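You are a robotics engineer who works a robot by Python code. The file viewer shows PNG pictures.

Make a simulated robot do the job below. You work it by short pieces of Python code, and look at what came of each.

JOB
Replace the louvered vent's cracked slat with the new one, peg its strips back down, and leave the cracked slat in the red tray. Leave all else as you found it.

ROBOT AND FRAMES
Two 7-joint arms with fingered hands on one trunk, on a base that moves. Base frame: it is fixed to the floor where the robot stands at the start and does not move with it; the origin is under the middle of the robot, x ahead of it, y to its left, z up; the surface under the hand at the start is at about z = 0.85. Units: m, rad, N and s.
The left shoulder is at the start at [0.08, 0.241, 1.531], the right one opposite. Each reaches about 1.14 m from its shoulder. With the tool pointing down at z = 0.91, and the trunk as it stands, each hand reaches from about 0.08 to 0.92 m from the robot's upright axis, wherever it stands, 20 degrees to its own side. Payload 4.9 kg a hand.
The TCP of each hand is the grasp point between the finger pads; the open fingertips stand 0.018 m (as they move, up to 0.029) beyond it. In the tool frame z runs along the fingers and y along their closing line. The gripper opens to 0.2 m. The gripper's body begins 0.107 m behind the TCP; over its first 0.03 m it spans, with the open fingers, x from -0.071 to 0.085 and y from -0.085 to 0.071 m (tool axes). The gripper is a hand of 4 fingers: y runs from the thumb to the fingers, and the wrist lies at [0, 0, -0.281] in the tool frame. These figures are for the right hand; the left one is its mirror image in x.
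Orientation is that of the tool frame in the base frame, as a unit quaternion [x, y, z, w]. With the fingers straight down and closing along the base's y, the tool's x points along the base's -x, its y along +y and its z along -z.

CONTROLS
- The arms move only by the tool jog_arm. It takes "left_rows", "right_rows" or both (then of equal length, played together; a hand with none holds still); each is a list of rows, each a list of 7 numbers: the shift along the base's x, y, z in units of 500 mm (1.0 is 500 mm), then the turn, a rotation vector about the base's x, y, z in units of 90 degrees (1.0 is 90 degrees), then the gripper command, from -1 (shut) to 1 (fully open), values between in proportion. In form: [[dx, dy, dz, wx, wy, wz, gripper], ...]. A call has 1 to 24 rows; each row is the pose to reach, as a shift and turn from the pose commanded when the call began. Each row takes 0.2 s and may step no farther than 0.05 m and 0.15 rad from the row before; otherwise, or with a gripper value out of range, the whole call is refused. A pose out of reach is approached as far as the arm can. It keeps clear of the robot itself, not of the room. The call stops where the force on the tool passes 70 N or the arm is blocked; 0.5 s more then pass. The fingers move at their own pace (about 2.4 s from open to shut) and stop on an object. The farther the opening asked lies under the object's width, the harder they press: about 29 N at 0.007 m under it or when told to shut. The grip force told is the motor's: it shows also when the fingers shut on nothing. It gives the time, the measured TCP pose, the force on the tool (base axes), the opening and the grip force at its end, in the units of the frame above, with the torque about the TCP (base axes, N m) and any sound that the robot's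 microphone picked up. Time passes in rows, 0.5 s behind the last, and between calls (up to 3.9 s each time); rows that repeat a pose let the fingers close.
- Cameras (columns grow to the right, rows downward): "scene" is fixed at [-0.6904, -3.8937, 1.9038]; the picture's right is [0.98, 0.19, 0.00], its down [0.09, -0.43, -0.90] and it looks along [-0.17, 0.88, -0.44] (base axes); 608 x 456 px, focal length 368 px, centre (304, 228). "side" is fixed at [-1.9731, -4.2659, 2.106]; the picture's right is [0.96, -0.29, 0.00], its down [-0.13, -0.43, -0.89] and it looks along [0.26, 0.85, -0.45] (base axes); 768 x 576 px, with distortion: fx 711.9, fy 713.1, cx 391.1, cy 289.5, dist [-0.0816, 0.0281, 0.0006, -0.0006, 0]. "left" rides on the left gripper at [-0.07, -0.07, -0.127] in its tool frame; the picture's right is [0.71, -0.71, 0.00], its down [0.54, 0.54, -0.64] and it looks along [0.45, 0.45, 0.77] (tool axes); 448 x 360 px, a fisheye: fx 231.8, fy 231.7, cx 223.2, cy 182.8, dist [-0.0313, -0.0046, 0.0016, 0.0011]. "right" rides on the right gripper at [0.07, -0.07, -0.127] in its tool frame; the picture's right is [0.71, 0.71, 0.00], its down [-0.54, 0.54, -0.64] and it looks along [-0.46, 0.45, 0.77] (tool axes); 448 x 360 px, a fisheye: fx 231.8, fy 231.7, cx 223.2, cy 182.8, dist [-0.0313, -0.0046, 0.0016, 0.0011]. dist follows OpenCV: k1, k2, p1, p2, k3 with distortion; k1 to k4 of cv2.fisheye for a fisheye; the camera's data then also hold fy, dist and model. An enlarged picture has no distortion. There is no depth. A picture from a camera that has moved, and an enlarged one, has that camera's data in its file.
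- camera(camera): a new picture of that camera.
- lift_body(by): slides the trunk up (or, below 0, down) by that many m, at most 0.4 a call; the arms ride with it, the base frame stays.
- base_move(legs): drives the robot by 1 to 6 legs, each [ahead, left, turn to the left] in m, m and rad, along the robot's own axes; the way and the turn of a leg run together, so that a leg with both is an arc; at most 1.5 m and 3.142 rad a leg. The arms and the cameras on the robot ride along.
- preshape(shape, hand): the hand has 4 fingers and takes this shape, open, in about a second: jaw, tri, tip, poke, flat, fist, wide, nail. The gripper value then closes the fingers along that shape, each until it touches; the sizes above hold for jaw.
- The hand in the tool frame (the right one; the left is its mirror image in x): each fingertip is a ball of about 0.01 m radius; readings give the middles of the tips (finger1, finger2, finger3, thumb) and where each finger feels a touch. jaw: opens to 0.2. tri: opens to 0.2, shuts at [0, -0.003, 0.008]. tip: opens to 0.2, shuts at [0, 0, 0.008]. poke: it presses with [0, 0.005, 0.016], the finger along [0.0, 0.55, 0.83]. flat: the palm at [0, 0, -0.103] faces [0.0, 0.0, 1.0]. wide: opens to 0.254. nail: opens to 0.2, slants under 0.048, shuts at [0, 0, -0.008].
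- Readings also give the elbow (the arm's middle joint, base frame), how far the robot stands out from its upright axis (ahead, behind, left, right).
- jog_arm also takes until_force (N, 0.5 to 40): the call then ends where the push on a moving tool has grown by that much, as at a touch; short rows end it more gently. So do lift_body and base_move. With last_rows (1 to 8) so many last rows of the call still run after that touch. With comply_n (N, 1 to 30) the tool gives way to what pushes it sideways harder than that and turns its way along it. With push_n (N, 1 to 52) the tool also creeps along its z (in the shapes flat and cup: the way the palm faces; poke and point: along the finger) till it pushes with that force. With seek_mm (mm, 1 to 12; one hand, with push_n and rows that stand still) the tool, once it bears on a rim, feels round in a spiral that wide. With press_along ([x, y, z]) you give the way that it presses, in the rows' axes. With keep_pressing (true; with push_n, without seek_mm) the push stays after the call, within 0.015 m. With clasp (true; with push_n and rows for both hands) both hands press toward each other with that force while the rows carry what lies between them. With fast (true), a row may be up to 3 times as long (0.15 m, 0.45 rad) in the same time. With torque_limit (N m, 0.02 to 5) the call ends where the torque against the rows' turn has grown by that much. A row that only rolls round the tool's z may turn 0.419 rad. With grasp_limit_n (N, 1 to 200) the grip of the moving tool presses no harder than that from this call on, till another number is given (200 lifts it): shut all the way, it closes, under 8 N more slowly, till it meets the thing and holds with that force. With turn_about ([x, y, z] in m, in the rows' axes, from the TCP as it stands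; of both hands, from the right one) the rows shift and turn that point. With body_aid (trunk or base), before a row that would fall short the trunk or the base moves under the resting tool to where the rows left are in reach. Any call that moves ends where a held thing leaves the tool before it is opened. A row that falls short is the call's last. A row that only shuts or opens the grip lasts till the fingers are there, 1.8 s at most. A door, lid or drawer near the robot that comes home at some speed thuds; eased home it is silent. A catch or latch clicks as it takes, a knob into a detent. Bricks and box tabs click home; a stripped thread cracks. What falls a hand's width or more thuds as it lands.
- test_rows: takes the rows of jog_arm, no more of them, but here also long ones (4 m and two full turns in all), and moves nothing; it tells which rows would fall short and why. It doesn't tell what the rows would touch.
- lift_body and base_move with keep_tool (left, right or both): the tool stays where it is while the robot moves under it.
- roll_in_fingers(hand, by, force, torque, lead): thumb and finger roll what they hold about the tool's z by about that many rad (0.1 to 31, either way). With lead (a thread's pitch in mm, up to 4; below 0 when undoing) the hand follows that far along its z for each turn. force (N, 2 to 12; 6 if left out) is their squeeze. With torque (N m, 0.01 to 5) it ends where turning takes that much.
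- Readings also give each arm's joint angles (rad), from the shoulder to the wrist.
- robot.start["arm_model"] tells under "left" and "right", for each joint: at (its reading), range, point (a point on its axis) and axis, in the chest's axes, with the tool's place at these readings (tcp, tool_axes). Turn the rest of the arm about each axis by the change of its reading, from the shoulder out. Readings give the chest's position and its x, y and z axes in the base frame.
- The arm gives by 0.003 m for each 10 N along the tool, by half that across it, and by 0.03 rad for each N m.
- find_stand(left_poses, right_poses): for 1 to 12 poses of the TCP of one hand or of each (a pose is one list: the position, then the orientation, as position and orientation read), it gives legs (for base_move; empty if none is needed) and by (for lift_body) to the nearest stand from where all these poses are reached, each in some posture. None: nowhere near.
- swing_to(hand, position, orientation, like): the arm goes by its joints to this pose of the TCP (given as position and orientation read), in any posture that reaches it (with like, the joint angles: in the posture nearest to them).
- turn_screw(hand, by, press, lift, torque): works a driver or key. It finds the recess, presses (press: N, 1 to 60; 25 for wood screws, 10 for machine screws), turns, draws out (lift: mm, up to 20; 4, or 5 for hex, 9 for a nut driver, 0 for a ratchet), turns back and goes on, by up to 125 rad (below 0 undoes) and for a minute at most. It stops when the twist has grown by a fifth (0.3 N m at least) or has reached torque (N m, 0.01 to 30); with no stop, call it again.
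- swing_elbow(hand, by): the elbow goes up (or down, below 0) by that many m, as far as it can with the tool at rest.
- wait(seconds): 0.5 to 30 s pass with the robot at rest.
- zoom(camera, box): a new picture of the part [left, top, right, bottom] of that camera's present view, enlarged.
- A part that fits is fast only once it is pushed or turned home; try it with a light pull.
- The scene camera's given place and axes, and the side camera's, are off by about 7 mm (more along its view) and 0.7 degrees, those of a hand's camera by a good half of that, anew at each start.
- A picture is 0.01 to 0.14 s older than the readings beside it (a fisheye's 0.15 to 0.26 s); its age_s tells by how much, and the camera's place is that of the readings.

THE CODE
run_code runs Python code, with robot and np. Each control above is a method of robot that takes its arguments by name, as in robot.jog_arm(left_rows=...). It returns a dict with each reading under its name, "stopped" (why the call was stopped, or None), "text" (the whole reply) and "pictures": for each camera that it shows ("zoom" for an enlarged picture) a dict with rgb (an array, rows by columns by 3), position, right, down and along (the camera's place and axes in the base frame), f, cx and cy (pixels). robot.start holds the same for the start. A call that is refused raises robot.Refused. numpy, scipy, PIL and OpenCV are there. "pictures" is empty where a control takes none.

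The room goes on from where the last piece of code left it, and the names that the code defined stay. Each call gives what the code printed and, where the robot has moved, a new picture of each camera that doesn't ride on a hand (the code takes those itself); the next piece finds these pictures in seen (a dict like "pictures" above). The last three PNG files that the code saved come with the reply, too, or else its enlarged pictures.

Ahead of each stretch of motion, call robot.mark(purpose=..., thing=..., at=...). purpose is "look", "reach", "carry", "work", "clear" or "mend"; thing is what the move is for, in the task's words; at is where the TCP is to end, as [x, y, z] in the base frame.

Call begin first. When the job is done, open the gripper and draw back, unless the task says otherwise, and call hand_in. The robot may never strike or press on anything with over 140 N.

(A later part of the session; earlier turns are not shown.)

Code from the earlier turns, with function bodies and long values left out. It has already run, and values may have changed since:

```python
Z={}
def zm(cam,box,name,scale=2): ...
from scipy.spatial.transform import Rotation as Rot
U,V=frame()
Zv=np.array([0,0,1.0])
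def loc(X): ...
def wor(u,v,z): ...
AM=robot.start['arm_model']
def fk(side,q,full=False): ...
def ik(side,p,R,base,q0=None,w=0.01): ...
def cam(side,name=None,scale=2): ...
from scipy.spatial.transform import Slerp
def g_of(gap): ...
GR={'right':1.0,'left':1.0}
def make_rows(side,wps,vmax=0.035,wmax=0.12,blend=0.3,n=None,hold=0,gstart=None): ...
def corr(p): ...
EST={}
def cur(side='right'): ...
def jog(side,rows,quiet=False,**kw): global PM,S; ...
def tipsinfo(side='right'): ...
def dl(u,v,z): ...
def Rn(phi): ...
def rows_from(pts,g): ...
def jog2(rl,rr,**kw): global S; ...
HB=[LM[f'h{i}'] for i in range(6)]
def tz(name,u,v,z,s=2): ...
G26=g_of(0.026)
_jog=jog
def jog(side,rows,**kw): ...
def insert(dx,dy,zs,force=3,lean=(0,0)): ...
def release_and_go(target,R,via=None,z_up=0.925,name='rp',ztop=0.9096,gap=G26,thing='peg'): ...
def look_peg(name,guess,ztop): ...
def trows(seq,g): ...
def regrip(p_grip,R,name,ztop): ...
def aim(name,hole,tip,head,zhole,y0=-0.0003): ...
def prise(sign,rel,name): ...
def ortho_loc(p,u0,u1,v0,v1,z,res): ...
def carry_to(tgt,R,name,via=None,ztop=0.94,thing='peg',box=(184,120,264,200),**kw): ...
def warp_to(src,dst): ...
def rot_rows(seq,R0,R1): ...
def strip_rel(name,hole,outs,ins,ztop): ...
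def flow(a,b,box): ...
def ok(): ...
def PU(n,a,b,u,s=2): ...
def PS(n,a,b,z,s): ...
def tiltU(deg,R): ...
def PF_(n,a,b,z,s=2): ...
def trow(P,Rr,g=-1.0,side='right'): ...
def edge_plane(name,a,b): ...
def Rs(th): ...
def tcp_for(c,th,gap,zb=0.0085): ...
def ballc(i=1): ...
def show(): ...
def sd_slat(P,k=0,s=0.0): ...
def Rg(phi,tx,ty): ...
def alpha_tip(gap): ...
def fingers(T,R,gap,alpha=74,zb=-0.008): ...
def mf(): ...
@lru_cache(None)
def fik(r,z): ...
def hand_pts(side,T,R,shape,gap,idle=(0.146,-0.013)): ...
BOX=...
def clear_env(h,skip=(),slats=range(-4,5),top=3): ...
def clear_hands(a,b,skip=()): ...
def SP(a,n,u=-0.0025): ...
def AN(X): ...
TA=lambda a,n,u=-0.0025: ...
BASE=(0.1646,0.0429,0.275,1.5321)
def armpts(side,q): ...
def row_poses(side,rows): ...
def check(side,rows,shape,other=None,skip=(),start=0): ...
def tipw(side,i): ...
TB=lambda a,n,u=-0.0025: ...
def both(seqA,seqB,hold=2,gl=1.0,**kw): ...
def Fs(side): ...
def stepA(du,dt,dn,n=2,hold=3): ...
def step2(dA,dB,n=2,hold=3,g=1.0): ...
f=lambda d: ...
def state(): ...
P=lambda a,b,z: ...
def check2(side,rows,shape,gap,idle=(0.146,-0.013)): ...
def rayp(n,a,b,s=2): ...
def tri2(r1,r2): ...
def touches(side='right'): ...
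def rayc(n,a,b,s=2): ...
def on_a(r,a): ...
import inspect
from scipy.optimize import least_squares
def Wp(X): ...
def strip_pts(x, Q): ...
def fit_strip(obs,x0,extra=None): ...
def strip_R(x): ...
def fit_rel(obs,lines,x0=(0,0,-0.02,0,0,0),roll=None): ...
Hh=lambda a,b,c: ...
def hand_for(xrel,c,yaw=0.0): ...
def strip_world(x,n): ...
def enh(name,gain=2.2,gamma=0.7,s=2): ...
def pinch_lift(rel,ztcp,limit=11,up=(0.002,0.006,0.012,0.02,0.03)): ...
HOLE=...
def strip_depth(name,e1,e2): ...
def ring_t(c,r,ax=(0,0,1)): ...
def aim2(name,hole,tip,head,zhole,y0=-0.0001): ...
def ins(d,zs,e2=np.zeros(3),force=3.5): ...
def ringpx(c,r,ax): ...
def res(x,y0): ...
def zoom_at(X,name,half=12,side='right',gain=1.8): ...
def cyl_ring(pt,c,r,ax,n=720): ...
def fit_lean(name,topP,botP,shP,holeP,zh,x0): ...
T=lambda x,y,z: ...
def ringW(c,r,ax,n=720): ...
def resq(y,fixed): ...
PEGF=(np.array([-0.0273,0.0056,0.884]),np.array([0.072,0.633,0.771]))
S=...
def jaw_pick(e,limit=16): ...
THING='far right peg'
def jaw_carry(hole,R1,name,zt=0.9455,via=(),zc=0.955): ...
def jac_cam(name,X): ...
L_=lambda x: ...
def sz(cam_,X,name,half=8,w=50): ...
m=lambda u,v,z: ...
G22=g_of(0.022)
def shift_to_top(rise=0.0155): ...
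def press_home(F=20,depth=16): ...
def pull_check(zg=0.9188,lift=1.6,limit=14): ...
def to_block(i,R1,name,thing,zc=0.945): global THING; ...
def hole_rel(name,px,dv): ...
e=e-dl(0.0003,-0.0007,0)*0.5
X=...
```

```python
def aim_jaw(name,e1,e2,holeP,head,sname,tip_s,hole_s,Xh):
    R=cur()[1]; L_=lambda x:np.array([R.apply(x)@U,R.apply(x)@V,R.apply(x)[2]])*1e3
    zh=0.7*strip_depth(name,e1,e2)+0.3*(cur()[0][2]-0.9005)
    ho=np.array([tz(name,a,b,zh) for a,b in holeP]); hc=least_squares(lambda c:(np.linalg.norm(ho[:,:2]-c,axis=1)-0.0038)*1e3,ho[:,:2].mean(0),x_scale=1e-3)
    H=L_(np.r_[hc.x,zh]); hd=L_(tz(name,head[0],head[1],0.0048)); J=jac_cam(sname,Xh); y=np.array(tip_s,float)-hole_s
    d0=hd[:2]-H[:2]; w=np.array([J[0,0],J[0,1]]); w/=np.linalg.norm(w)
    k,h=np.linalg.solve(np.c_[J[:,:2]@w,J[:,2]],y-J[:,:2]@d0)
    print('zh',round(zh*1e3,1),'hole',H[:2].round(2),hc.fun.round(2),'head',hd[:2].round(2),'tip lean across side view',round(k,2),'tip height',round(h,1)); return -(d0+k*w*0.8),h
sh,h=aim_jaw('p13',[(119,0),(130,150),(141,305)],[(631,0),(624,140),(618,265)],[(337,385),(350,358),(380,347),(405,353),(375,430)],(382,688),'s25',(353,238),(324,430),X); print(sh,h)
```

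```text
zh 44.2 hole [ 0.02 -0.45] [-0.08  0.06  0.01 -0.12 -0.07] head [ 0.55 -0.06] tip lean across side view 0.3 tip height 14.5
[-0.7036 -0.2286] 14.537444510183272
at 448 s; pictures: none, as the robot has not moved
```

```python
def shift_to_top(rise=0.017):
    _jog('right',rows_from([np.zeros(3)],G22)+rows_from([Zv*rise*0.55,Zv*rise],G22)+rows_from([Zv*rise],g_of(0.001)),grasp_limit_n=14); tipsinfo()
def jaw_insert(sh,h,e2=(0,0),pre=()):
    p,R=cur(); a=np.array(sh); b=a+e2
    pts=[m(*(a*0.7),-h*0.3),m(*a,-h*0.7),m(*a,-h-0.5),m(*a,-h-3)]+[m(*(a+q),-h-4.3) for q in pre]+[m(*b,-h-5.3),m(*b,-h-7.5),m(*b,-h-9.8),m(*b,-h-11.8),m(*b,-h-13.3),m(*b,-h-14.3)]
    robot.mark(purpose='work',thing=THING,at=list(p+m(*b,-h-11)))
    jog('right',rows_from(pts,-1.0),until_force=9,grasp_limit_n=22); tipsinfo()
    return PM[2]<0.9212 and S['right_finger_gap']>0.009
def finish(Xs,name):
    shift_to_top(); press_home(19,18); sz('side',Xs,name)
if jaw_insert(sh+[0.2,0],h,(0.4,0)): finish(X,'s26')
else: zm('right',[184,130,264,210],'p14'); sz('side',X,'s26')
```

```text
t 451.1 | stop stopped in row 10 (right hand): the force on the tool changed by as much as was asked; the commanded pose now lies on the row's line, as far along as the tool got | cmd [0.0794 0.0025 0.9162] read [0.079  0.0022 0.9185] avg [0.079  0.002  0.9189] zax [ 0.004 -0.001] yaw -135.26 F [0.3 1.4 1.6] gap 0.013 gf 21.7
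  tips [[0.0135, -0.0009, 0.0062], [-0.0006, 0.0147, 0.0072], [-0.0138, -0.0004, 0.0077], [0.0001, -0.014, 0.0074]] {'right_touch': [[0.0081, 0.0, 0.0077], [-0.0004, 0.0076, 0.007], [-0.0081, 0.0, 0.008], [-0.0007, -0.008, 0.0072]]}
t 453.9 | stop None | cmd [0.079  0.002  0.9359] read [0.0799 0.0019 0.9355] avg [0.0796 0.0021 0.9355] zax [ 0.004 -0.001] yaw -135.26 F [0.4 0.6 0.2] gap 0.0 gf 13.5
  tips [[0.0116, 0.0001, 0.0102], [0.0, 0.0092, 0.0102], [-0.0113, -0.0002, 0.0101], [-0.0001, -0.0095, 0.01]] {}
t 455.7 | stop stopped in row 5 (right hand): the force on the tool changed by as much as was asked; the commanded pose now lies on the row's line, as far along as the tool got | cmd [0.079  0.002  0.9179] read [0.083  0.0009 0.928 ] avg [0.0828 0.0012 0.9281] zax [ 0.005 -0.003] yaw -135.0 F [0.8 0.5 4.1] gap 0.0 gf 4.8
  tips [[0.0123, -0.0002, 0.0108], [-0.0004, 0.0086, 0.0118], [-0.0123, -0.0009, 0.0103], [-0.0001, -0.0095, 0.01]] {}
at 456 s; pictures: scene, side, s26.png
```

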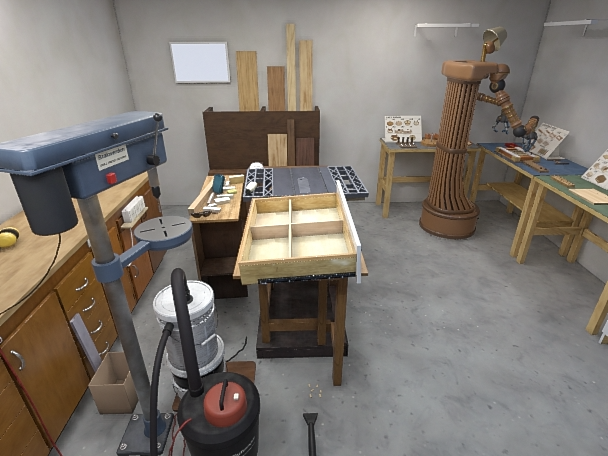

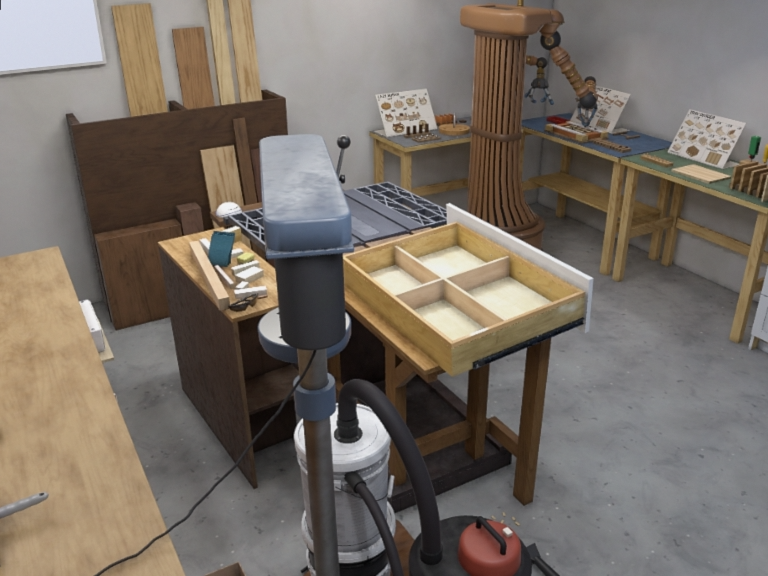

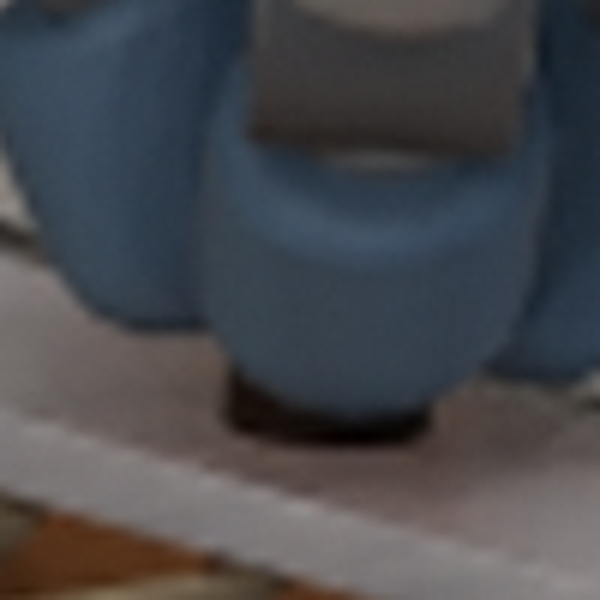

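```python
robot.mark(purpose='clear',thing='far middle peg',at=list(cur()[0]+Zv*0.015))
rel=to_block(2,Rn(45),'p15','far left peg'); sz('side',X,'s27'); zm('side',[572,118,600,139],'s27b',1)
```

```text
t 457.7 | stop None | cmd [0.1718 0.0459 0.9025] read [0.1687 0.0479 0.9008] avg [0.1687 0.0476 0.9009] zax [-0.001  0.002] yaw -135.26 F [-0.   1.1  0.3] gap 0.0253 gf 0.0
peg [0.1727 0.0457 0.8837] r 0.00753 rel [ 0.0041 -0.0016 -0.0172] free depth [ 0.0041 -0.0039 -0.0205]
at 458 s; pictures: scene, side, p15.png, s27.png, s27b.png
```

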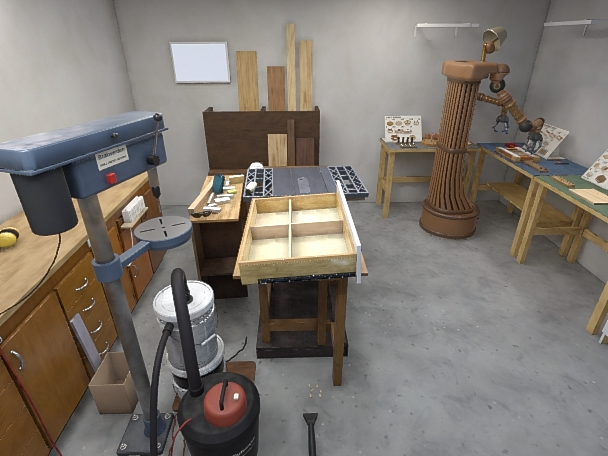

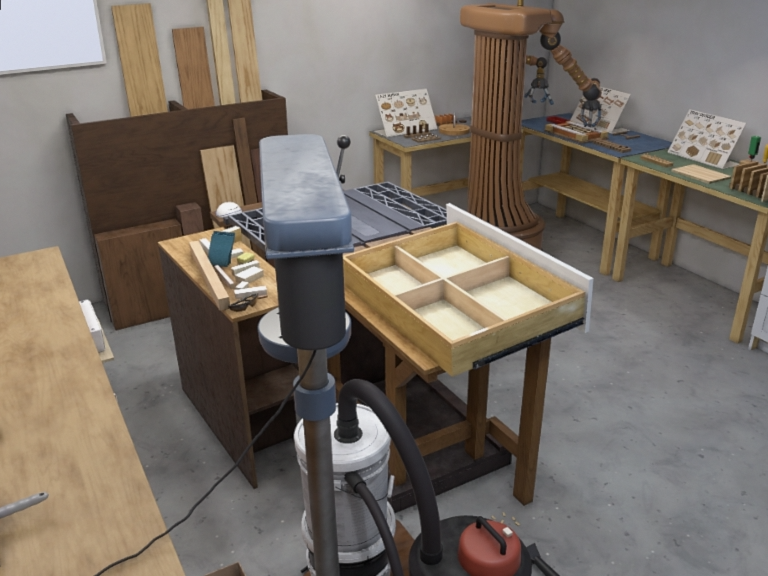

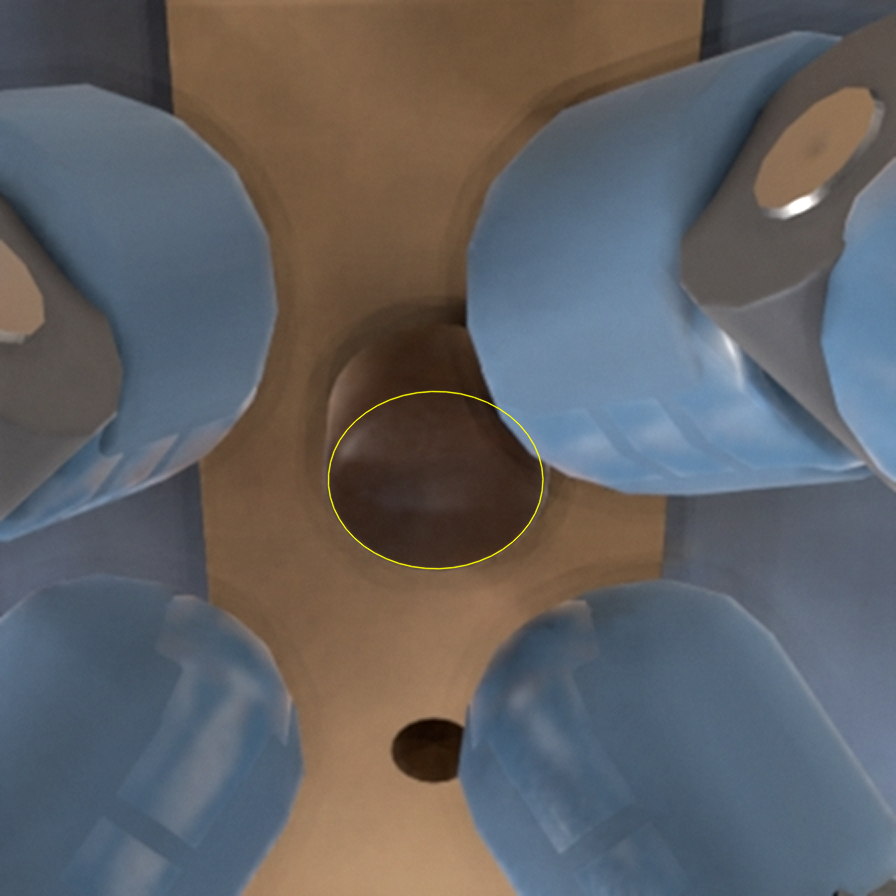

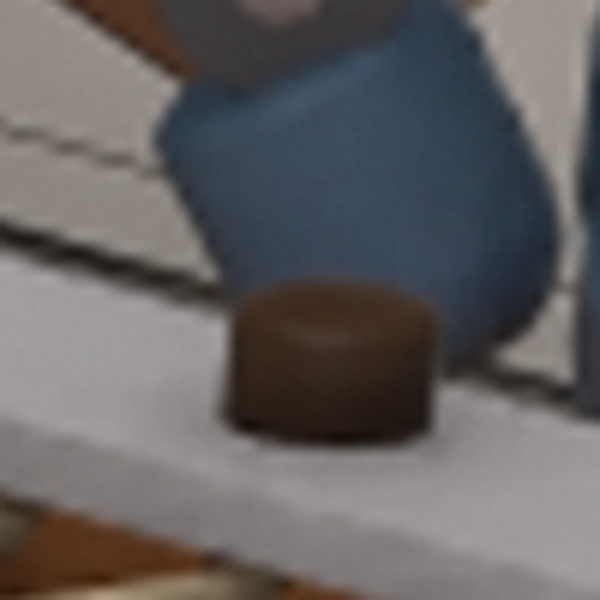

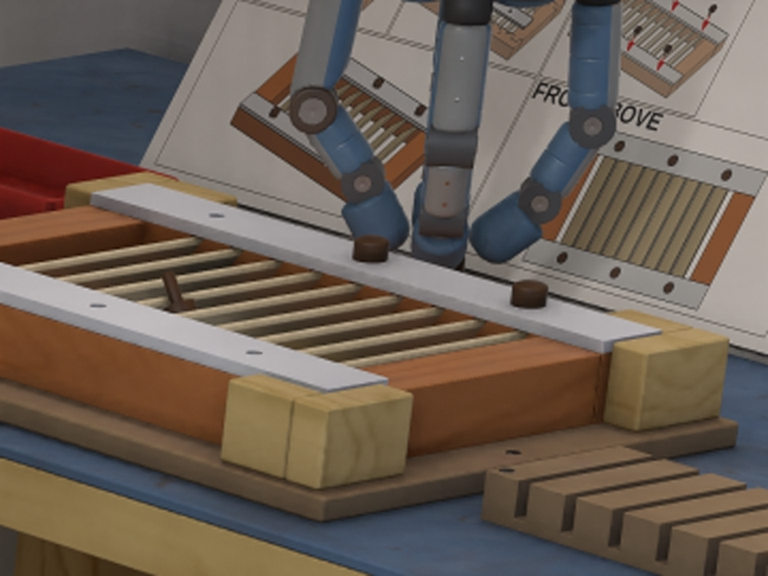

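```python
EST['right']=(PM,cur()[1])
e=hole_rel('p15',(434,750),0.036)
e=0.7*e+0.3*dl(0.0041,-0.0016,0)-dl(0.0003,-0.0003,0)
jaw_pick(e)
if S['right_finger_gap']>0.009:
    EST['right']=(0.5*cur()[0]+0.5*PM,cur()[1])
    jaw_carry(HOLE['fL'],Rn(45),'p16')
    X=wor(*HOLE['fL'],0.912); sz('side',X,'s28')
```

```text
hole rel mm [ 4.  -2.3] zt 0.0314
t 459.8 | stop stopped in row 6 (right hand): the force on the tool changed by as much as was asked; the commanded pose now lies on the row's line, as far along as the tool got | cmd [0.1724 0.0458 0.8868] read [0.1732 0.0458 0.8882] avg [0.173  0.0458 0.8883] zax [-0.001  0.004] yaw -135.26 F [-0.5 -1.  -0.2] gap 0.0257 gf 0.2
  tips [[0.0226, 0.0, 0.0078], [-0.0004, 0.0227, 0.0083], [-0.0221, -0.0008, 0.0073], [-0.0001, -0.0232, 0.0073]] {}
t 461.1 | stop None | cmd [0.173  0.0458 0.8883] read [0.1732 0.0456 0.8879] avg [0.1729 0.0457 0.8879] zax [-0.001  0.002] yaw -135.26 F [-1.   0.3  0.5] gap 0.0119 gf 11.1
  tips [[0.0152, 0.0004, 0.0065], [-0.0003, 0.0161, 0.0077], [-0.0151, -0.0001, 0.0076], [0.0, -0.0141, 0.0071]] {'left_mean force': [-0.19, 0.08, 0.07], 'right_mean force': [-0.17, 0.1, 0.81], 'right_touch': [[0.0074, 0.0006, 0.0073], [-0.0012, 0.0093, 0.0086], [-0.0081, -0.0007, 0.0077], [0.0013, -0.0072, 0.0085]]}
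t 462.2 | stop None | cmd [0.173  0.0457 0.9181] read [0.1734 0.0452 0.9187] avg [0.1726 0.0453 0.9185] zax [0.003 0.005] yaw -135.0 F [-0.3  0.4  0.2] gap 0.0118 gf 11.5
  tips [[0.0152, 0.0004, 0.0065], [-0.0003, 0.0161, 0.0077], [-0.0151, -0.0001, 0.0076], [0.0002, -0.0142, 0.0083]] {'right_touch': [[0.0077, 0.0003, 0.0071], [-0.001, 0.0089, 0.008], [-0.0079, 0.0002, 0.0083], [0.0006, -0.0077, 0.0075]]}
t 464.1 | stop None | cmd [0.08   0.1025 0.9455] read [0.0795 0.1031 0.9452] avg [0.0791 0.1025 0.9457] zax [-0.006  0.005] yaw -134.69 F [0.  0.  0.4] gap 0.0108 gf 16.2
  tips [[0.0152, 0.0004, 0.0065], [-0.0003, 0.0161, 0.0077], [-0.0151, -0.0001, 0.0076], [0.0001, -0.0124, 0.0087]] {'left_mean force': [0.12, -0.09, 0.24], 'right_mean force': [0.02, 0.04, 0.05], 'right_touch': [[0.0083, 0.0002, 0.007], [-0.0008, 0.0085, 0.0081], [-0.0072, -0.0007, 0.0085], [0.0016, -0.0072, 0.0081]]}
at 464 s; pictures: scene, side, p16.png, s28.png
```

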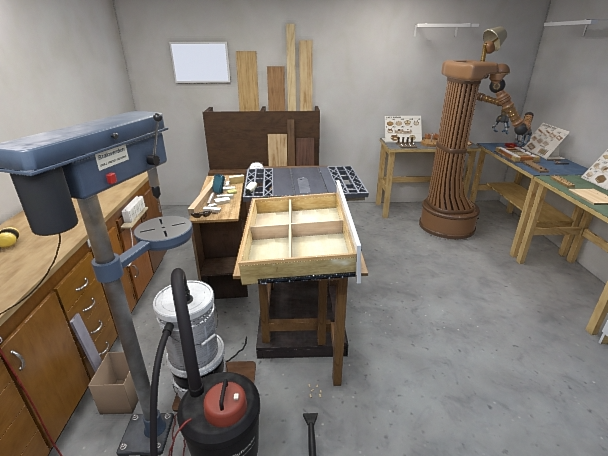

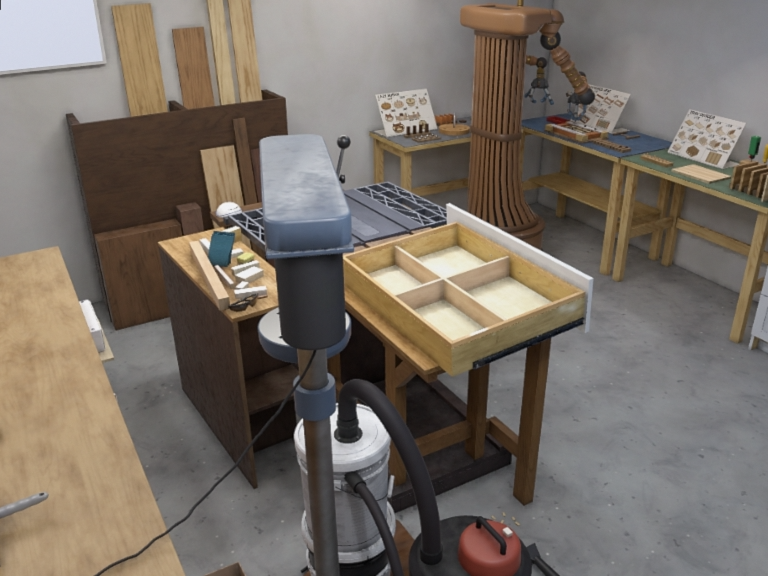

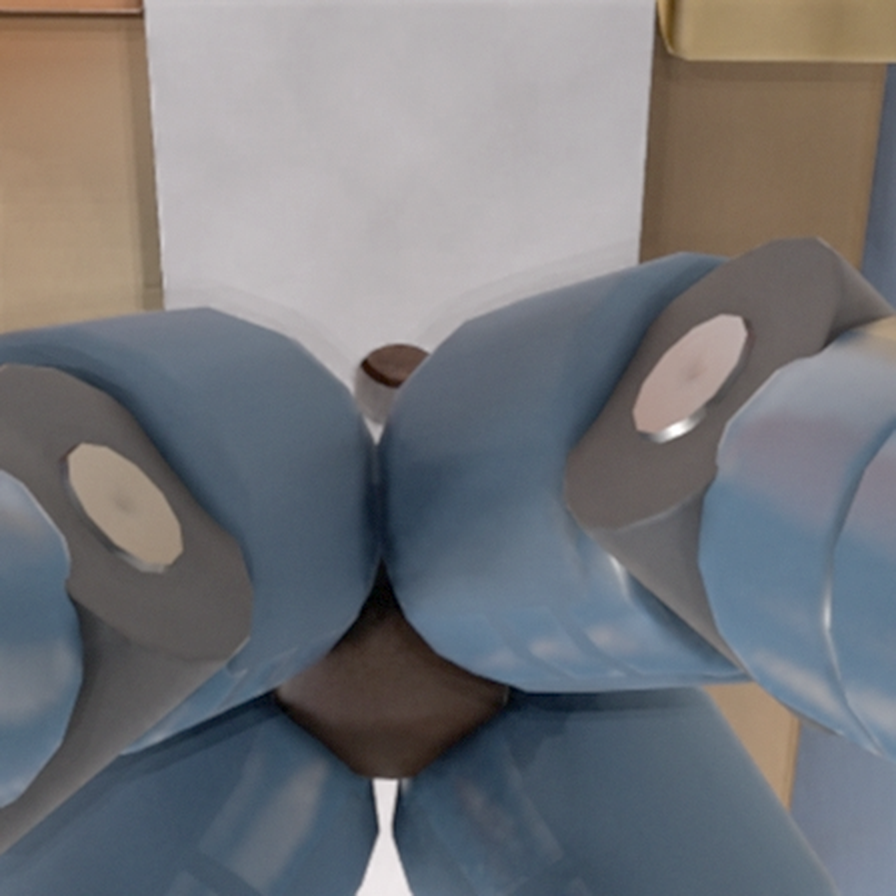

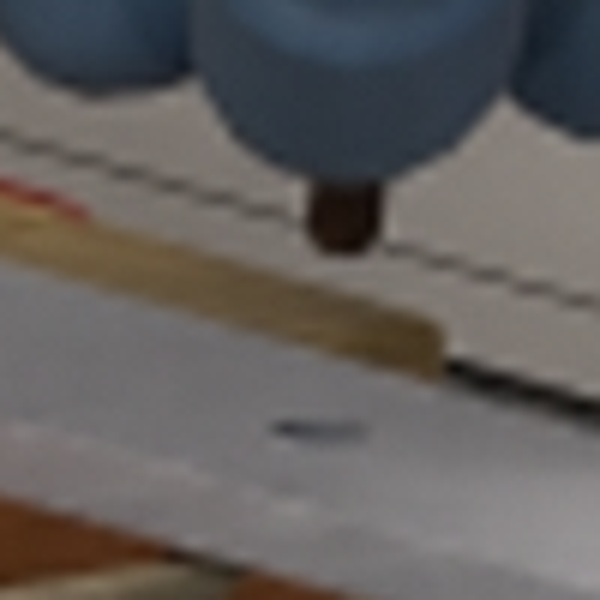

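```python
sh,h=aim_jaw('p16',[(144,0),(154,150),(165,305)],[(655,0),(647,140),(640,260)],[(354,385),(368,355),(397,344),(422,349),(362,408)],(391,694),'s28',(344,250),(319,431),X); print(sh,h)
if np.linalg.norm(sh)<2 and 12<h<17:
    if jaw_insert(sh+[0.2,0],h+0.3,(0.4,0.1)): finish(X,'s29')
    else: zm('right',[184,130,264,210],'p17'); sz('side',X,'s29')
```

```text
zh 44.7 hole [ 1.42 -0.47] [-0.02  0.06  0.   -0.09 -0.07] head [ 1.14 -0.56] tip lean across side view 0.43 tip height 14.1
[0.0311 0.3232] 14.090789224035598
t 466.3 | stop None | cmd [0.0801 0.1029 0.9169] read [0.0808 0.1031 0.9195] avg [0.0798 0.1033 0.9194] zax [-0.004  0.005] yaw -134.69 F [-1.2 -0.2  7.8] gap 0.0109 gf 22.2
  tips [[0.0137, 0.0004, 0.0071], [-0.0009, 0.0157, 0.0075], [-0.0147, 0.0008, 0.0083], [-0.0008, -0.0127, 0.0071]] {'right_touch': [[0.0075, 0.0012, 0.0074], [-0.001, 0.0088, 0.007], [-0.0078, 0.0014, 0.0079], [0.001, -0.0059, 0.0076]]}
t 469.6 | stop None | cmd [0.0801 0.1029 0.9339] read [0.0809 0.1031 0.9322] avg [0.0805 0.1025 0.9334] zax [-0.006  0.005] yaw -134.69 F [-0.9 -0.1  0. ] gap 0.0 gf 6.9
  tips [[0.0117, 0.0011, 0.0088], [0.0005, 0.0104, 0.0089], [-0.0108, 0.0004, 0.0102], [0.0005, -0.0096, 0.0086]] {}
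t 471.3 | stop stopped in row 5 (right hand): the force on the tool changed by as much as was asked; the commanded pose now lies on the row's line, as far along as the tool got | cmd [0.0801 0.1029 0.9159] read [0.0805 0.1038 0.9273] avg [0.0804 0.1033 0.9267] zax [-0.006  0.005] yaw -134.69 F [ 1.2 -0.5  3.9] gap 0.0 gf 5.1
  tips [[0.0106, 0.0013, 0.0107], [0.0005, 0.0104, 0.0089], [-0.0108, 0.0004, 0.0102], [-0.0007, -0.0103, 0.0091]] {}
at 471 s; pictures: scene, side, s29.png
```

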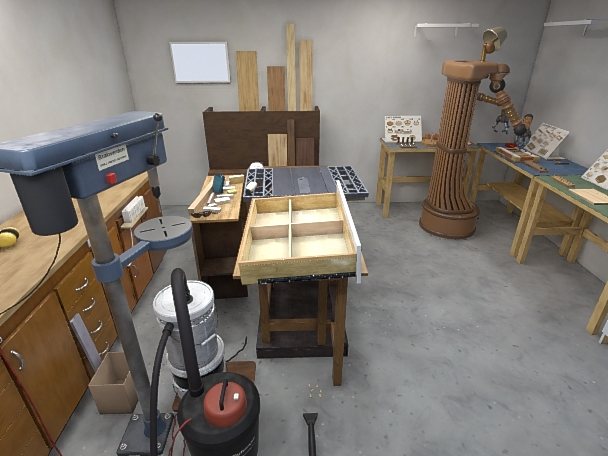

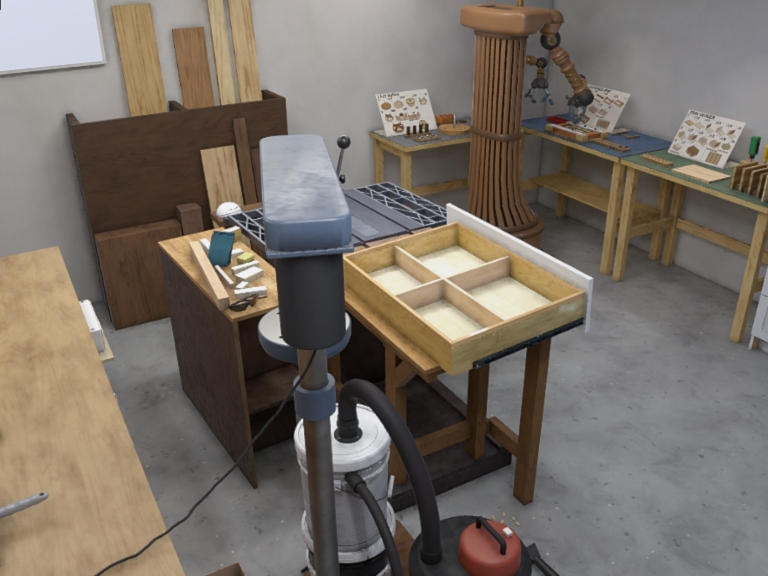

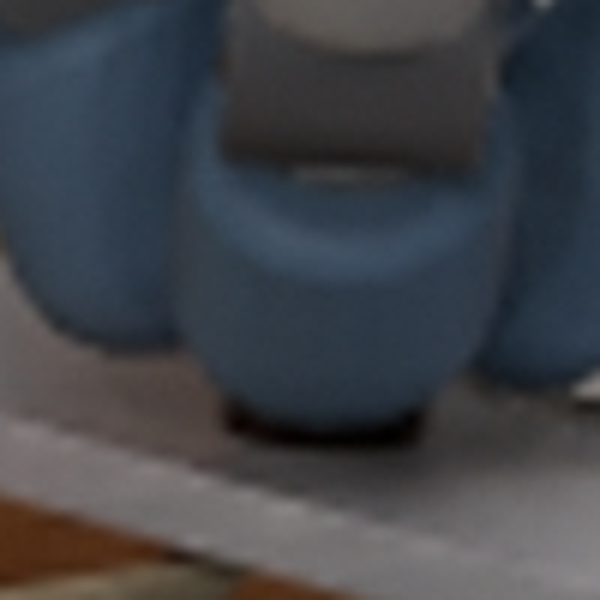

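```python
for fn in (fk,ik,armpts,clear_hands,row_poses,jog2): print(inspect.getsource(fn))
am=robot.start['arm_model']
for s_ in ('left','right'): print(s_,[j['range'] for j in (am[s_]['joints'] if 'joints' in am[s_] else am[s_])] if True else '')
print(S['left_joint angles'],S['right_joint angles'], loc(cur('left')[0]))
```

```text
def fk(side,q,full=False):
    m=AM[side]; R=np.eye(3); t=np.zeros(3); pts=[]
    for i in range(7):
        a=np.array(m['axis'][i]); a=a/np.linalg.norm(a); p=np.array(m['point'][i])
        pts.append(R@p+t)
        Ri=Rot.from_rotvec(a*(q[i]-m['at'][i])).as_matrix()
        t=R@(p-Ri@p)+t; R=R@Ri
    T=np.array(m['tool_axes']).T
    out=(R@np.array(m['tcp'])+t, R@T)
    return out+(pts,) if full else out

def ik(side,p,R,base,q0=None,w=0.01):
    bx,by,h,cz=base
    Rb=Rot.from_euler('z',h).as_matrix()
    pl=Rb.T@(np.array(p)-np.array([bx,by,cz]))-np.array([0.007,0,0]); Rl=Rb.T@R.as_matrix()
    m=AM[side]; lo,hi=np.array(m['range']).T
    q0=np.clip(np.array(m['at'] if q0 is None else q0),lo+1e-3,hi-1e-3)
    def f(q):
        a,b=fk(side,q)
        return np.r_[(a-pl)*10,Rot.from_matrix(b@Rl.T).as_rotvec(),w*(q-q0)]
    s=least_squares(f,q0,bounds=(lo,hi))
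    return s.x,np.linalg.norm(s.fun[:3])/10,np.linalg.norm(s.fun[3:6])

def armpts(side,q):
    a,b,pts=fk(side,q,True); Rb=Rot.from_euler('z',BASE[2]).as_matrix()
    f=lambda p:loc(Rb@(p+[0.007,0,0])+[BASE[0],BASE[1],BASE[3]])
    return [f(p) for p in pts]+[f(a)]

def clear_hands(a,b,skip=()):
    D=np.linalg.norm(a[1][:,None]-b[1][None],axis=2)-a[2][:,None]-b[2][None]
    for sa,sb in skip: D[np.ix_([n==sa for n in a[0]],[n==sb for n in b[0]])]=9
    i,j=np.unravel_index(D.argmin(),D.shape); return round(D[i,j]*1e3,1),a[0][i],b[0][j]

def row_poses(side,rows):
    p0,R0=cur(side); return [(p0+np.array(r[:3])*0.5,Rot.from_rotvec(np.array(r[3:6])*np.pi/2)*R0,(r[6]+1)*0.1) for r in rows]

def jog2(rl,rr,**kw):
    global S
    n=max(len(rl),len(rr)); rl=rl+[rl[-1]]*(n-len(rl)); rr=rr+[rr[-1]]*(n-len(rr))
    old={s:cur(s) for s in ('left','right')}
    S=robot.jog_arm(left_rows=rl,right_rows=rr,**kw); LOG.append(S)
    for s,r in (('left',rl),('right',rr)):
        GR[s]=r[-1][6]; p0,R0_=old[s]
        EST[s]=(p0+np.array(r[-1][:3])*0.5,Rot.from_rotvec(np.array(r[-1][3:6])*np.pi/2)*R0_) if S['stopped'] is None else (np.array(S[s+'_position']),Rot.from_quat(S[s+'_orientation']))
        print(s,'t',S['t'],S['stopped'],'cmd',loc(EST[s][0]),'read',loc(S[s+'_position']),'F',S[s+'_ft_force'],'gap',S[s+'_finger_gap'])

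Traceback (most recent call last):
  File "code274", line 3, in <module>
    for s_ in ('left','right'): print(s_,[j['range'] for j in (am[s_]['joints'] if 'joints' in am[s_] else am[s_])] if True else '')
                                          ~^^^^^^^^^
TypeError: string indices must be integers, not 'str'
at 471 s; pictures: none, as the robot has not moved
```

```python
print(AM['left']['range'],AM['right']['range']); qL0=np.array(S['left_joint angles']); qR0=np.array(S['right_joint angles']); print(qL0,qR0,loc(cur('left')[0]))
RLp=Rn(6.5); axW=dl(*PEGF[1]); axW/=np.linalg.norm(axW)
pinchW=wor(*(PEGF[0]+PEGF[1]*0.0195)); TLp=pinchW+Zv*0.0013
hL=RLp.inv().apply(-axW); print('head dir in left tool',hL.round(3),loc(TLp))
qLp,ep,er=ik('left',TLp,RLp,BASE,qL0); print('left pick',qLp.round(2),ep,er)
def margin(side,q):
    lo,hi=np.array(AM[side]['range']).T; return np.minimum(q-lo,hi-q).min()
def follow(side,q,p0,R0,p1,R1,n=5):
    sl_=Slerp([0,1],Rot.concatenate([R0,R1])); mm=9
    for f_ in np.linspace(0,1,n+1)[1:]:
        q,a,b=ik(side,p0+(p1-p0)*f_,sl_(f_),BASE,q,w=0.02); mm=min(mm,margin(side,q))
        if a>0.004 or b>0.03: return q,-1
    return q,mm
def handover(P,az,el,rollL,k):
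    # az: head direction turned from -v toward -u (toward the robot if positive)
    h=dl(-np.sin(az)*np.cos(el),-np.cos(az)*np.cos(el),np.sin(el))
    R0_,_=Rot.align_vectors([h],[RLp.apply(hL)]); RL_=Rot.from_rotvec(h*rollL)*R0_*RLp
    TL=P-RL_.apply([0,0,0.0013]); yL=RL_.apply([0,1,0]); z=-h
    x=Rot.from_rotvec(z*(np.pi/4+k*np.pi/2)).apply(yL); x-=z*(x@z); x/=np.linalg.norm(x)
    RR_=Rot.from_matrix(np.c_[x,np.cross(z,x),z]); TR=P+h*0.0235
    return TL,RL_,TR,RR_
import itertools,time
t0=time.time(); res_=[]
PH=wor(-0.02,0.02,1.10); pR0=wor(0.0,-0.15,1.05); Rins=Rn(45)
for az,el,rl in itertools.product(np.radians([-20,0,20]),np.radians([10,25,40,55]),np.radians([-45,0,45,90])):
    TL,RL_,_,_=handover(PH,az,el,rl,0)
    q,mL=follow('left',qLp,TLp+Zv*0.1,RLp,TL,RL_,3)
    if mL<0.15: continue
    for k in range(4):
        _,_,TR,RR_=handover(PH,az,el,rl,k)
        ang=(RR_*Rins.inv()).magnitude()
        if ang>2.0: continue
        q2,mR=follow('right',qR0,pR0,Rins,TR,RR_,3)
        if mR<0.15: continue
        res_.append((round(np.degrees(ang+(RL_*RLp.inv()).magnitude())),np.degrees([az,el,rl]).round().tolist(),k,round(mL,2),round(mR,2),q.round(2).tolist(),q2.round(2).tolist()))
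print(time.time()-t0,len(res_))
for r_ in sorted(res_)[:22]: print(r_)
```

```text
[[-1.8675, 1.8675], [-1.15192, 2.16421], [-2.56563, 2.56563], [0.03491, 2.56563], [-2.86234, 2.86234], [-2.00713, 2.00713], [-3.00197, 3.00197]] [[-1.8675, 1.8675], [-1.15192, 2.16421], [-2.56563, 2.56563], [0.03491, 2.56563], [-2.86234, 2.86234], [-2.00713, 2.00713], [-3.00197, 3.00197]]
[ 1.157  1.229 -1.939  2.016  1.094 -1.408  0.909] [ 0.616  0.618 -1.436  1.691  0.625 -1.742  1.745] [0.02 0.44 1.  ]
head dir in left tool [-0.637  0.     0.771] [-0.0259  0.0179  0.9003]
left pick [ 0.21  0.94 -1.79  1.63  0.93 -1.43  1.38] 3.793837282505291e-06 0.00011701988185616077
34.40895462036133 15
(156, [20.0, 55.0, 45.0], 3, np.float64(0.17), np.float64(0.17), [1.69, 0.24, -2.22, 1.57, 2.31, -1.06, -0.88], [1.58, 0.67, -1.8, 2.4, 1.02, -1.51, 1.16])
(166, [0.0, 40.0, -45.0], 2, np.float64(0.47), np.float64(0.24), [0.58, 0.44, -1.22, 1.3, 2.14, -1.54, 0.47], [1.63, 0.59, -1.7, 2.16, 1.41, -1.53, 0.59])
(166, [0.0, 40.0, 45.0], 3, np.float64(0.19), np.float64(0.24), [1.34, 0.65, -2.37, 1.89, 0.24, 0.32, 1.18], [1.63, 0.59, -1.7, 2.16, 1.41, -1.53, 0.59])
(168, [0.0, 55.0, -45.0], 2, np.float64(0.34), np.float64(0.2), [0.4, 0.45, -1.12, 1.07, 2.36, -1.67, 0.21], [1.42, 0.68, -1.63, 2.25, 1.24, -1.62, 0.84])
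(168, [0.0, 55.0, 45.0], 3, np.float64(0.19), np.float64(0.2), [1.29, 0.57, -2.37, 1.71, 0.31, 0.65, 1.22], [1.42, 0.68, -1.63, 2.25, 1.24, -1.62, 0.84])
(174, [20.0, 40.0, 0.0], 2, np.float64(0.61), np.float64(0.16), [0.77, 0.43, -1.37, 1.49, 2.0, -1.4, 0.03], [1.71, 0.91, -2.01, 2.35, 1.24, -0.98, 0.27])
(183, [-20.0, 10.0, -45.0], 2, np.float64(0.62), np.float64(0.22), [1.1, 0.51, -1.73, 1.95, 1.46, -1.07, 1.21], [1.36, 0.47, -1.42, 1.63, 1.89, -1.79, -0.09])
(183, [-20.0, 10.0, 45.0], 3, np.float64(0.18), np.float64(0.22), [0.84, 0.87, -2.38, 2.21, -0.79, -1.02, 2.09], [1.36, 0.47, -1.42, 1.63, 1.89, -1.79, -0.09])
(183, [-20.0, 25.0, -45.0], 2, np.float64(0.62), np.float64(0.27), [1.24, 0.39, -1.79, 1.81, 1.72, -1.09, 0.83], [1.36, 0.54, -1.45, 1.81, 1.72, -1.74, 0.09])
(184, [-20.0, 40.0, -45.0], 2, np.float64(0.61), np.float64(0.23), [1.26, 0.23, -1.69, 1.61, 1.93, -1.27, 0.52], [1.32, 0.63, -1.48, 1.97, 1.56, -1.71, 0.31])
(184, [20.0, 55.0, 0.0], 2, np.float64(0.54), np.float64(0.17), [0.7, 0.36, -1.29, 1.32, 2.21, -1.47, -0.18], [1.48, 0.92, -1.87, 2.4, 1.08, -1.27, 0.51])
(185, [-20.0, 55.0, -45.0], 2, np.float64(0.57), np.float64(0.17), [0.84, 0.21, -1.33, 1.35, 2.21, -1.43, 0.24], [1.23, 0.72, -1.5, 2.1, 1.39, -1.73, 0.58])
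(192, [0.0, 40.0, 0.0], 2, np.float64(0.5), np.float64(0.25), [1.37, 0.36, -1.92, 1.76, 1.88, -1.02, 0.06], [1.57, 0.78, -1.78, 2.16, 1.5, -1.33, -0.17])
(200, [0.0, 55.0, 0.0], 2, np.float64(0.44), np.float64(0.25), [1.43, 0.22, -1.89, 1.57, 2.09, -1.21, -0.18], [1.39, 0.87, -1.72, 2.25, 1.32, -1.42, 0.12])
(203, [20.0, 40.0, 90.0], 3, np.float64(0.16), np.float64(0.16), [1.5, 0.39, -2.37, 1.59, -0.1, 0.82, 0.93], [1.71, 0.91, -2.01, 2.35, 1.24, -0.98, 0.27])
at 471 s; pictures: none, as the robot has not moved
```

```python
for nm,hv in HOLE.items():
    if nm[0]=='f': BOX['peg'+nm]=([hv[0]-0.008,hv[1]-0.008,0.9],[hv[0]+0.008,hv[1]+0.008,0.9096])
best=[]
for Pz,Pu,Pv in ((1.10,-0.02,0.02),(1.09,0.02,0.0),(1.09,0.02,0.04)):
  for az,el,rl in ((0,40,-20),(0,35,-30),(-10,35,-30),(-10,40,-15)):
    PH=wor(Pu,Pv,Pz); TL,RL_,TR,RR_=handover(PH,*np.radians([az,el,rl]),2)
    q,mL=follow('left',qLp,TLp+Zv*0.1,RLp,TL,RL_,3); h=-RR_.apply([0,0,1])
    qw,mW=follow('right',qR0,cur()[0]+Zv*0.05,cur()[1],TR+h*0.12+dl(0,-0.1,-0.05),RR_,4); q2,mR=follow('right',qw,TR+h*0.12+dl(0,-0.1,-0.05),RR_,TR,RR_,2)
    a=hand_pts('left',TL,RL_,'nail',0.002,(0.116,0.006)); b=hand_pts('right',TR,RR_,'jaw',0.01)
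    print((Pu,Pv,Pz),(az,el,rl),round(mL,2),round(mW,2),round(mR,2),q2.round(2),clear_hands(a,b),clear_env(a,top=1),armpts('right',q2)[3].round(2))
```

```text
(-0.02, 0.02, 1.1) (0, 40, -20) 0.67 0.13 0.16 [ 1.63  0.58 -1.7   2.16  1.41 -1.53  0.15] (np.float64(3.1), 'f22', 'f22') [(np.float64(79.0), 'x+2', 'nstrip')] [-0.38 -0.36  1.16]
(-0.02, 0.02, 1.1) (0, 35, -30) 0.63 0.11 0.12 [ 1.7   0.52 -1.71  2.12  1.45 -1.56  0.24] (np.float64(3.1), 'f22', 'f22') [(np.float64(82.9), 'x+2', 'nstrip')] [-0.4  -0.34  1.14]
(-0.02, 0.02, 1.1) (-10, 35, -30) 0.66 0.17 0.25 [ 1.51  0.53 -1.55  2.02  1.52 -1.67  0.1 ] (np.float64(3.1), 'f22', 'f22') [(np.float64(81.8), 'x+2', 'nstrip')] [-0.36 -0.33  1.15]
(-0.02, 0.02, 1.1) (-10, 40, -15) 0.46 0.22 0.3 [ 1.47  0.61 -1.58  2.07  1.5  -1.62 -0.08] (np.float64(3.1), 'f22', 'f22') [(np.float64(79.6), 'x+2', 'nstrip')] [-0.34 -0.36  1.17]
(0.02, 0.0, 1.09) (0, 40, -20) 0.71 0.25 0.28 [ 1.51  0.59 -1.58  2.04  1.43 -1.55  0.09] (np.float64(3.1), 'f22', 'f22') [(np.float64(74.0), 'x+2', 'slat-1')] [-0.36 -0.36  1.16]
(0.02, 0.0, 1.09) (0, 35, -30) 0.66 0.23 0.25 [ 1.56  0.52 -1.56  2.    1.47 -1.58  0.18] (np.float64(3.1), 'f22', 'f22') [(np.float64(79.8), 'x+2', 'slat0')] [-0.37 -0.33  1.14]
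(0.02, 0.0, 1.09) (-10, 35, -30) 0.7 0.16 0.24 [ 1.38  0.55 -1.43  1.89  1.55 -1.68  0.04] (np.float64(3.1), 'f22', 'f22') [(np.float64(78.6), 'x+2', 'slat-1')] [-0.33 -0.34  1.16]
(0.02, 0.0, 1.09) (-10, 40, -15) 0.64 0.21 0.29 [ 1.37  0.63 -1.48  1.94  1.52 -1.63 -0.15] (np.float64(3.1), 'f22', 'f22') [(np.float64(71.8), 'x+2', 'slat-1')] [-0.32 -0.36  1.17]
(0.02, 0.04, 1.09) (0, 40, -20) 0.67 0.26 0.31 [ 1.46  0.57 -1.59  2.06  1.38 -1.51  0.15] (np.float64(3.1), 'f22', 'f22') [(np.float64(74.4), 'x+2', 'slat1')] [-0.34 -0.35  1.16]
(0.02, 0.04, 1.09) (0, 35, -30) 0.6 0.24 0.27 [ 1.51  0.5  -1.59  2.02  1.42 -1.53  0.23] (np.float64(3.1), 'f22', 'f22') [(np.float64(79.5), 'x+2', 'slat1')] [-0.36 -0.32  1.14]
(0.02, 0.04, 1.09) (-10, 35, -30) 0.69 0.2 0.28 [ 1.33  0.53 -1.45  1.91  1.51 -1.63  0.09] (np.float64(3.1), 'f22', 'f22') [(np.float64(78.3), 'x+2', 'slat1')] [-0.32 -0.33  1.15]
(0.02, 0.04, 1.09) (-10, 40, -15) 0.6 0.25 0.33 [ 1.31  0.61 -1.49  1.96  1.48 -1.59 -0.09] (np.float64(3.1), 'f22', 'f22') [(np.float64(72.7), 'x+2', 'slat0')] [-0.3  -0.35  1.17]
at 471 s; pictures: none, as the robot has not moved
```

```python
PH=wor(0.02,0.04,1.09); TLh,RLh,TRh,RRh=handover(PH,*np.radians([0,40,-20]),2); hW=-RRh.apply([0,0,1])
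waitR=TRh+hW*0.12+dl(0,-0.1,-0.05)
p,R=cur(); G16=g_of(0.016); G36=g_of(0.036)
rr=make_rows('right',[(p+Zv*0.05,R,G36),(waitR,RRh)],vmax=0.035,wmax=0.115)
hov=TLp+Zv*0.016
pl,Rl=cur('left')
rl=make_rows('left',[(wor(-0.015,0.10,0.975),Rn(5),G16),(hov+Zv*0.03,RLp),(hov+Zv*0.003,RLp)],vmax=0.03); fin=list(rl[-1]); fin[2]-=0.003/0.5
rl=[[0,0,0,0,0,0,GR['left']]]*3+rl+[fin]*3
n=max(len(rl),len(rr)); print(len(rl),len(rr)); rr2=rr+[rr[-1]]*(n-len(rr))
w=[]
for i,((a,Ra,ga),(b,Rb,gb)) in enumerate(zip(row_poses('left',rl),row_poses('right',rr2))):
    A=hand_pts('left',a,Ra,'nail',0.03); B=hand_pts('right',b,Rb,'jaw',0.036); w.append((clear_hands(A,B)[0],clear_env(A,top=1)[0][0],clear_env(B,top=1)[0][0]))
print(np.array(w).T.round(0))
print(clear_env(hand_pts('left',TLp,RLp,'nail',0.016)))
t_=robot.test_rows(left_rows=rl,right_rows=rr2)['text']; print(t_[:200])
if t_.startswith('every') and min(x[0] for x in w)>30 and n<=24:
    robot.mark(purpose='mend',thing='fallen peg',at=list(hov))
    jog2(rl,rr2); print(S['left_joint angles'],S['right_joint angles'],loc(S['left_elbow']),loc(S['right_elbow']))
    cam('right','R30'); zm('left',[184,110,264,190],'l30'); enh('l30',1.6); zm('side',[566,120,590,138],'s30',1)
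```

```text
23 16
[[ 94. 108. 132. 153. 164. 160. 155. 152. 151. 149. 147. 147. 149. 151. 153. 146. 122. 100.  98. 104. 106. 106. 106.]
 [128. 128. 128. 127. 125. 114. 105.  99.  97.  96.  94.  88.  84.  81.  78.  71.  61.  51.  32.  21.  18.  18.  18.]
 [ 18.  48.  62.  75.  80.  90. 101. 115. 124. 132. 142. 153. 167. 181. 192. 197. 197. 197. 197. 197. 197. 197. 197.]]
[(np.float64(3.6), 'th1', 'nstrip'), (np.float64(4.3), 'th2', 'slat0'), (np.float64(8.8), 'x+2', 'lrail')]
every row is in reach
left fingertips at the last pose, as now bent (base frame): [[0.681, -0.092, 0.929], [0.697, 0.057, 0.924], [0.649, 0.199, 0.929], [0.632, 0.05, 0.924]]
right fingertips at the l
left t 476.6 None cmd [-0.0259  0.0179  0.9163] read [-0.0259  0.0187  0.9159] F [0.1, -0.5, -0.5] gap 0.0162
right t 476.6 None cmd [ 0.02   -0.1699  1.1322] read [ 0.0215 -0.1703  1.1295] F [0.0, 0.3, -0.3] gap 0.0355
[0.244, 0.934, -1.772, 1.691, 0.909, -1.478, 1.374] [1.634, 0.775, -1.503, 1.934, 1.67, -1.611, -0.087] [-0.0946  0.4287  1.2599] [-0.3842 -0.4338  1.2149]
at 477 s; pictures: scene, side, R30.png, l30.png, s30.png
```

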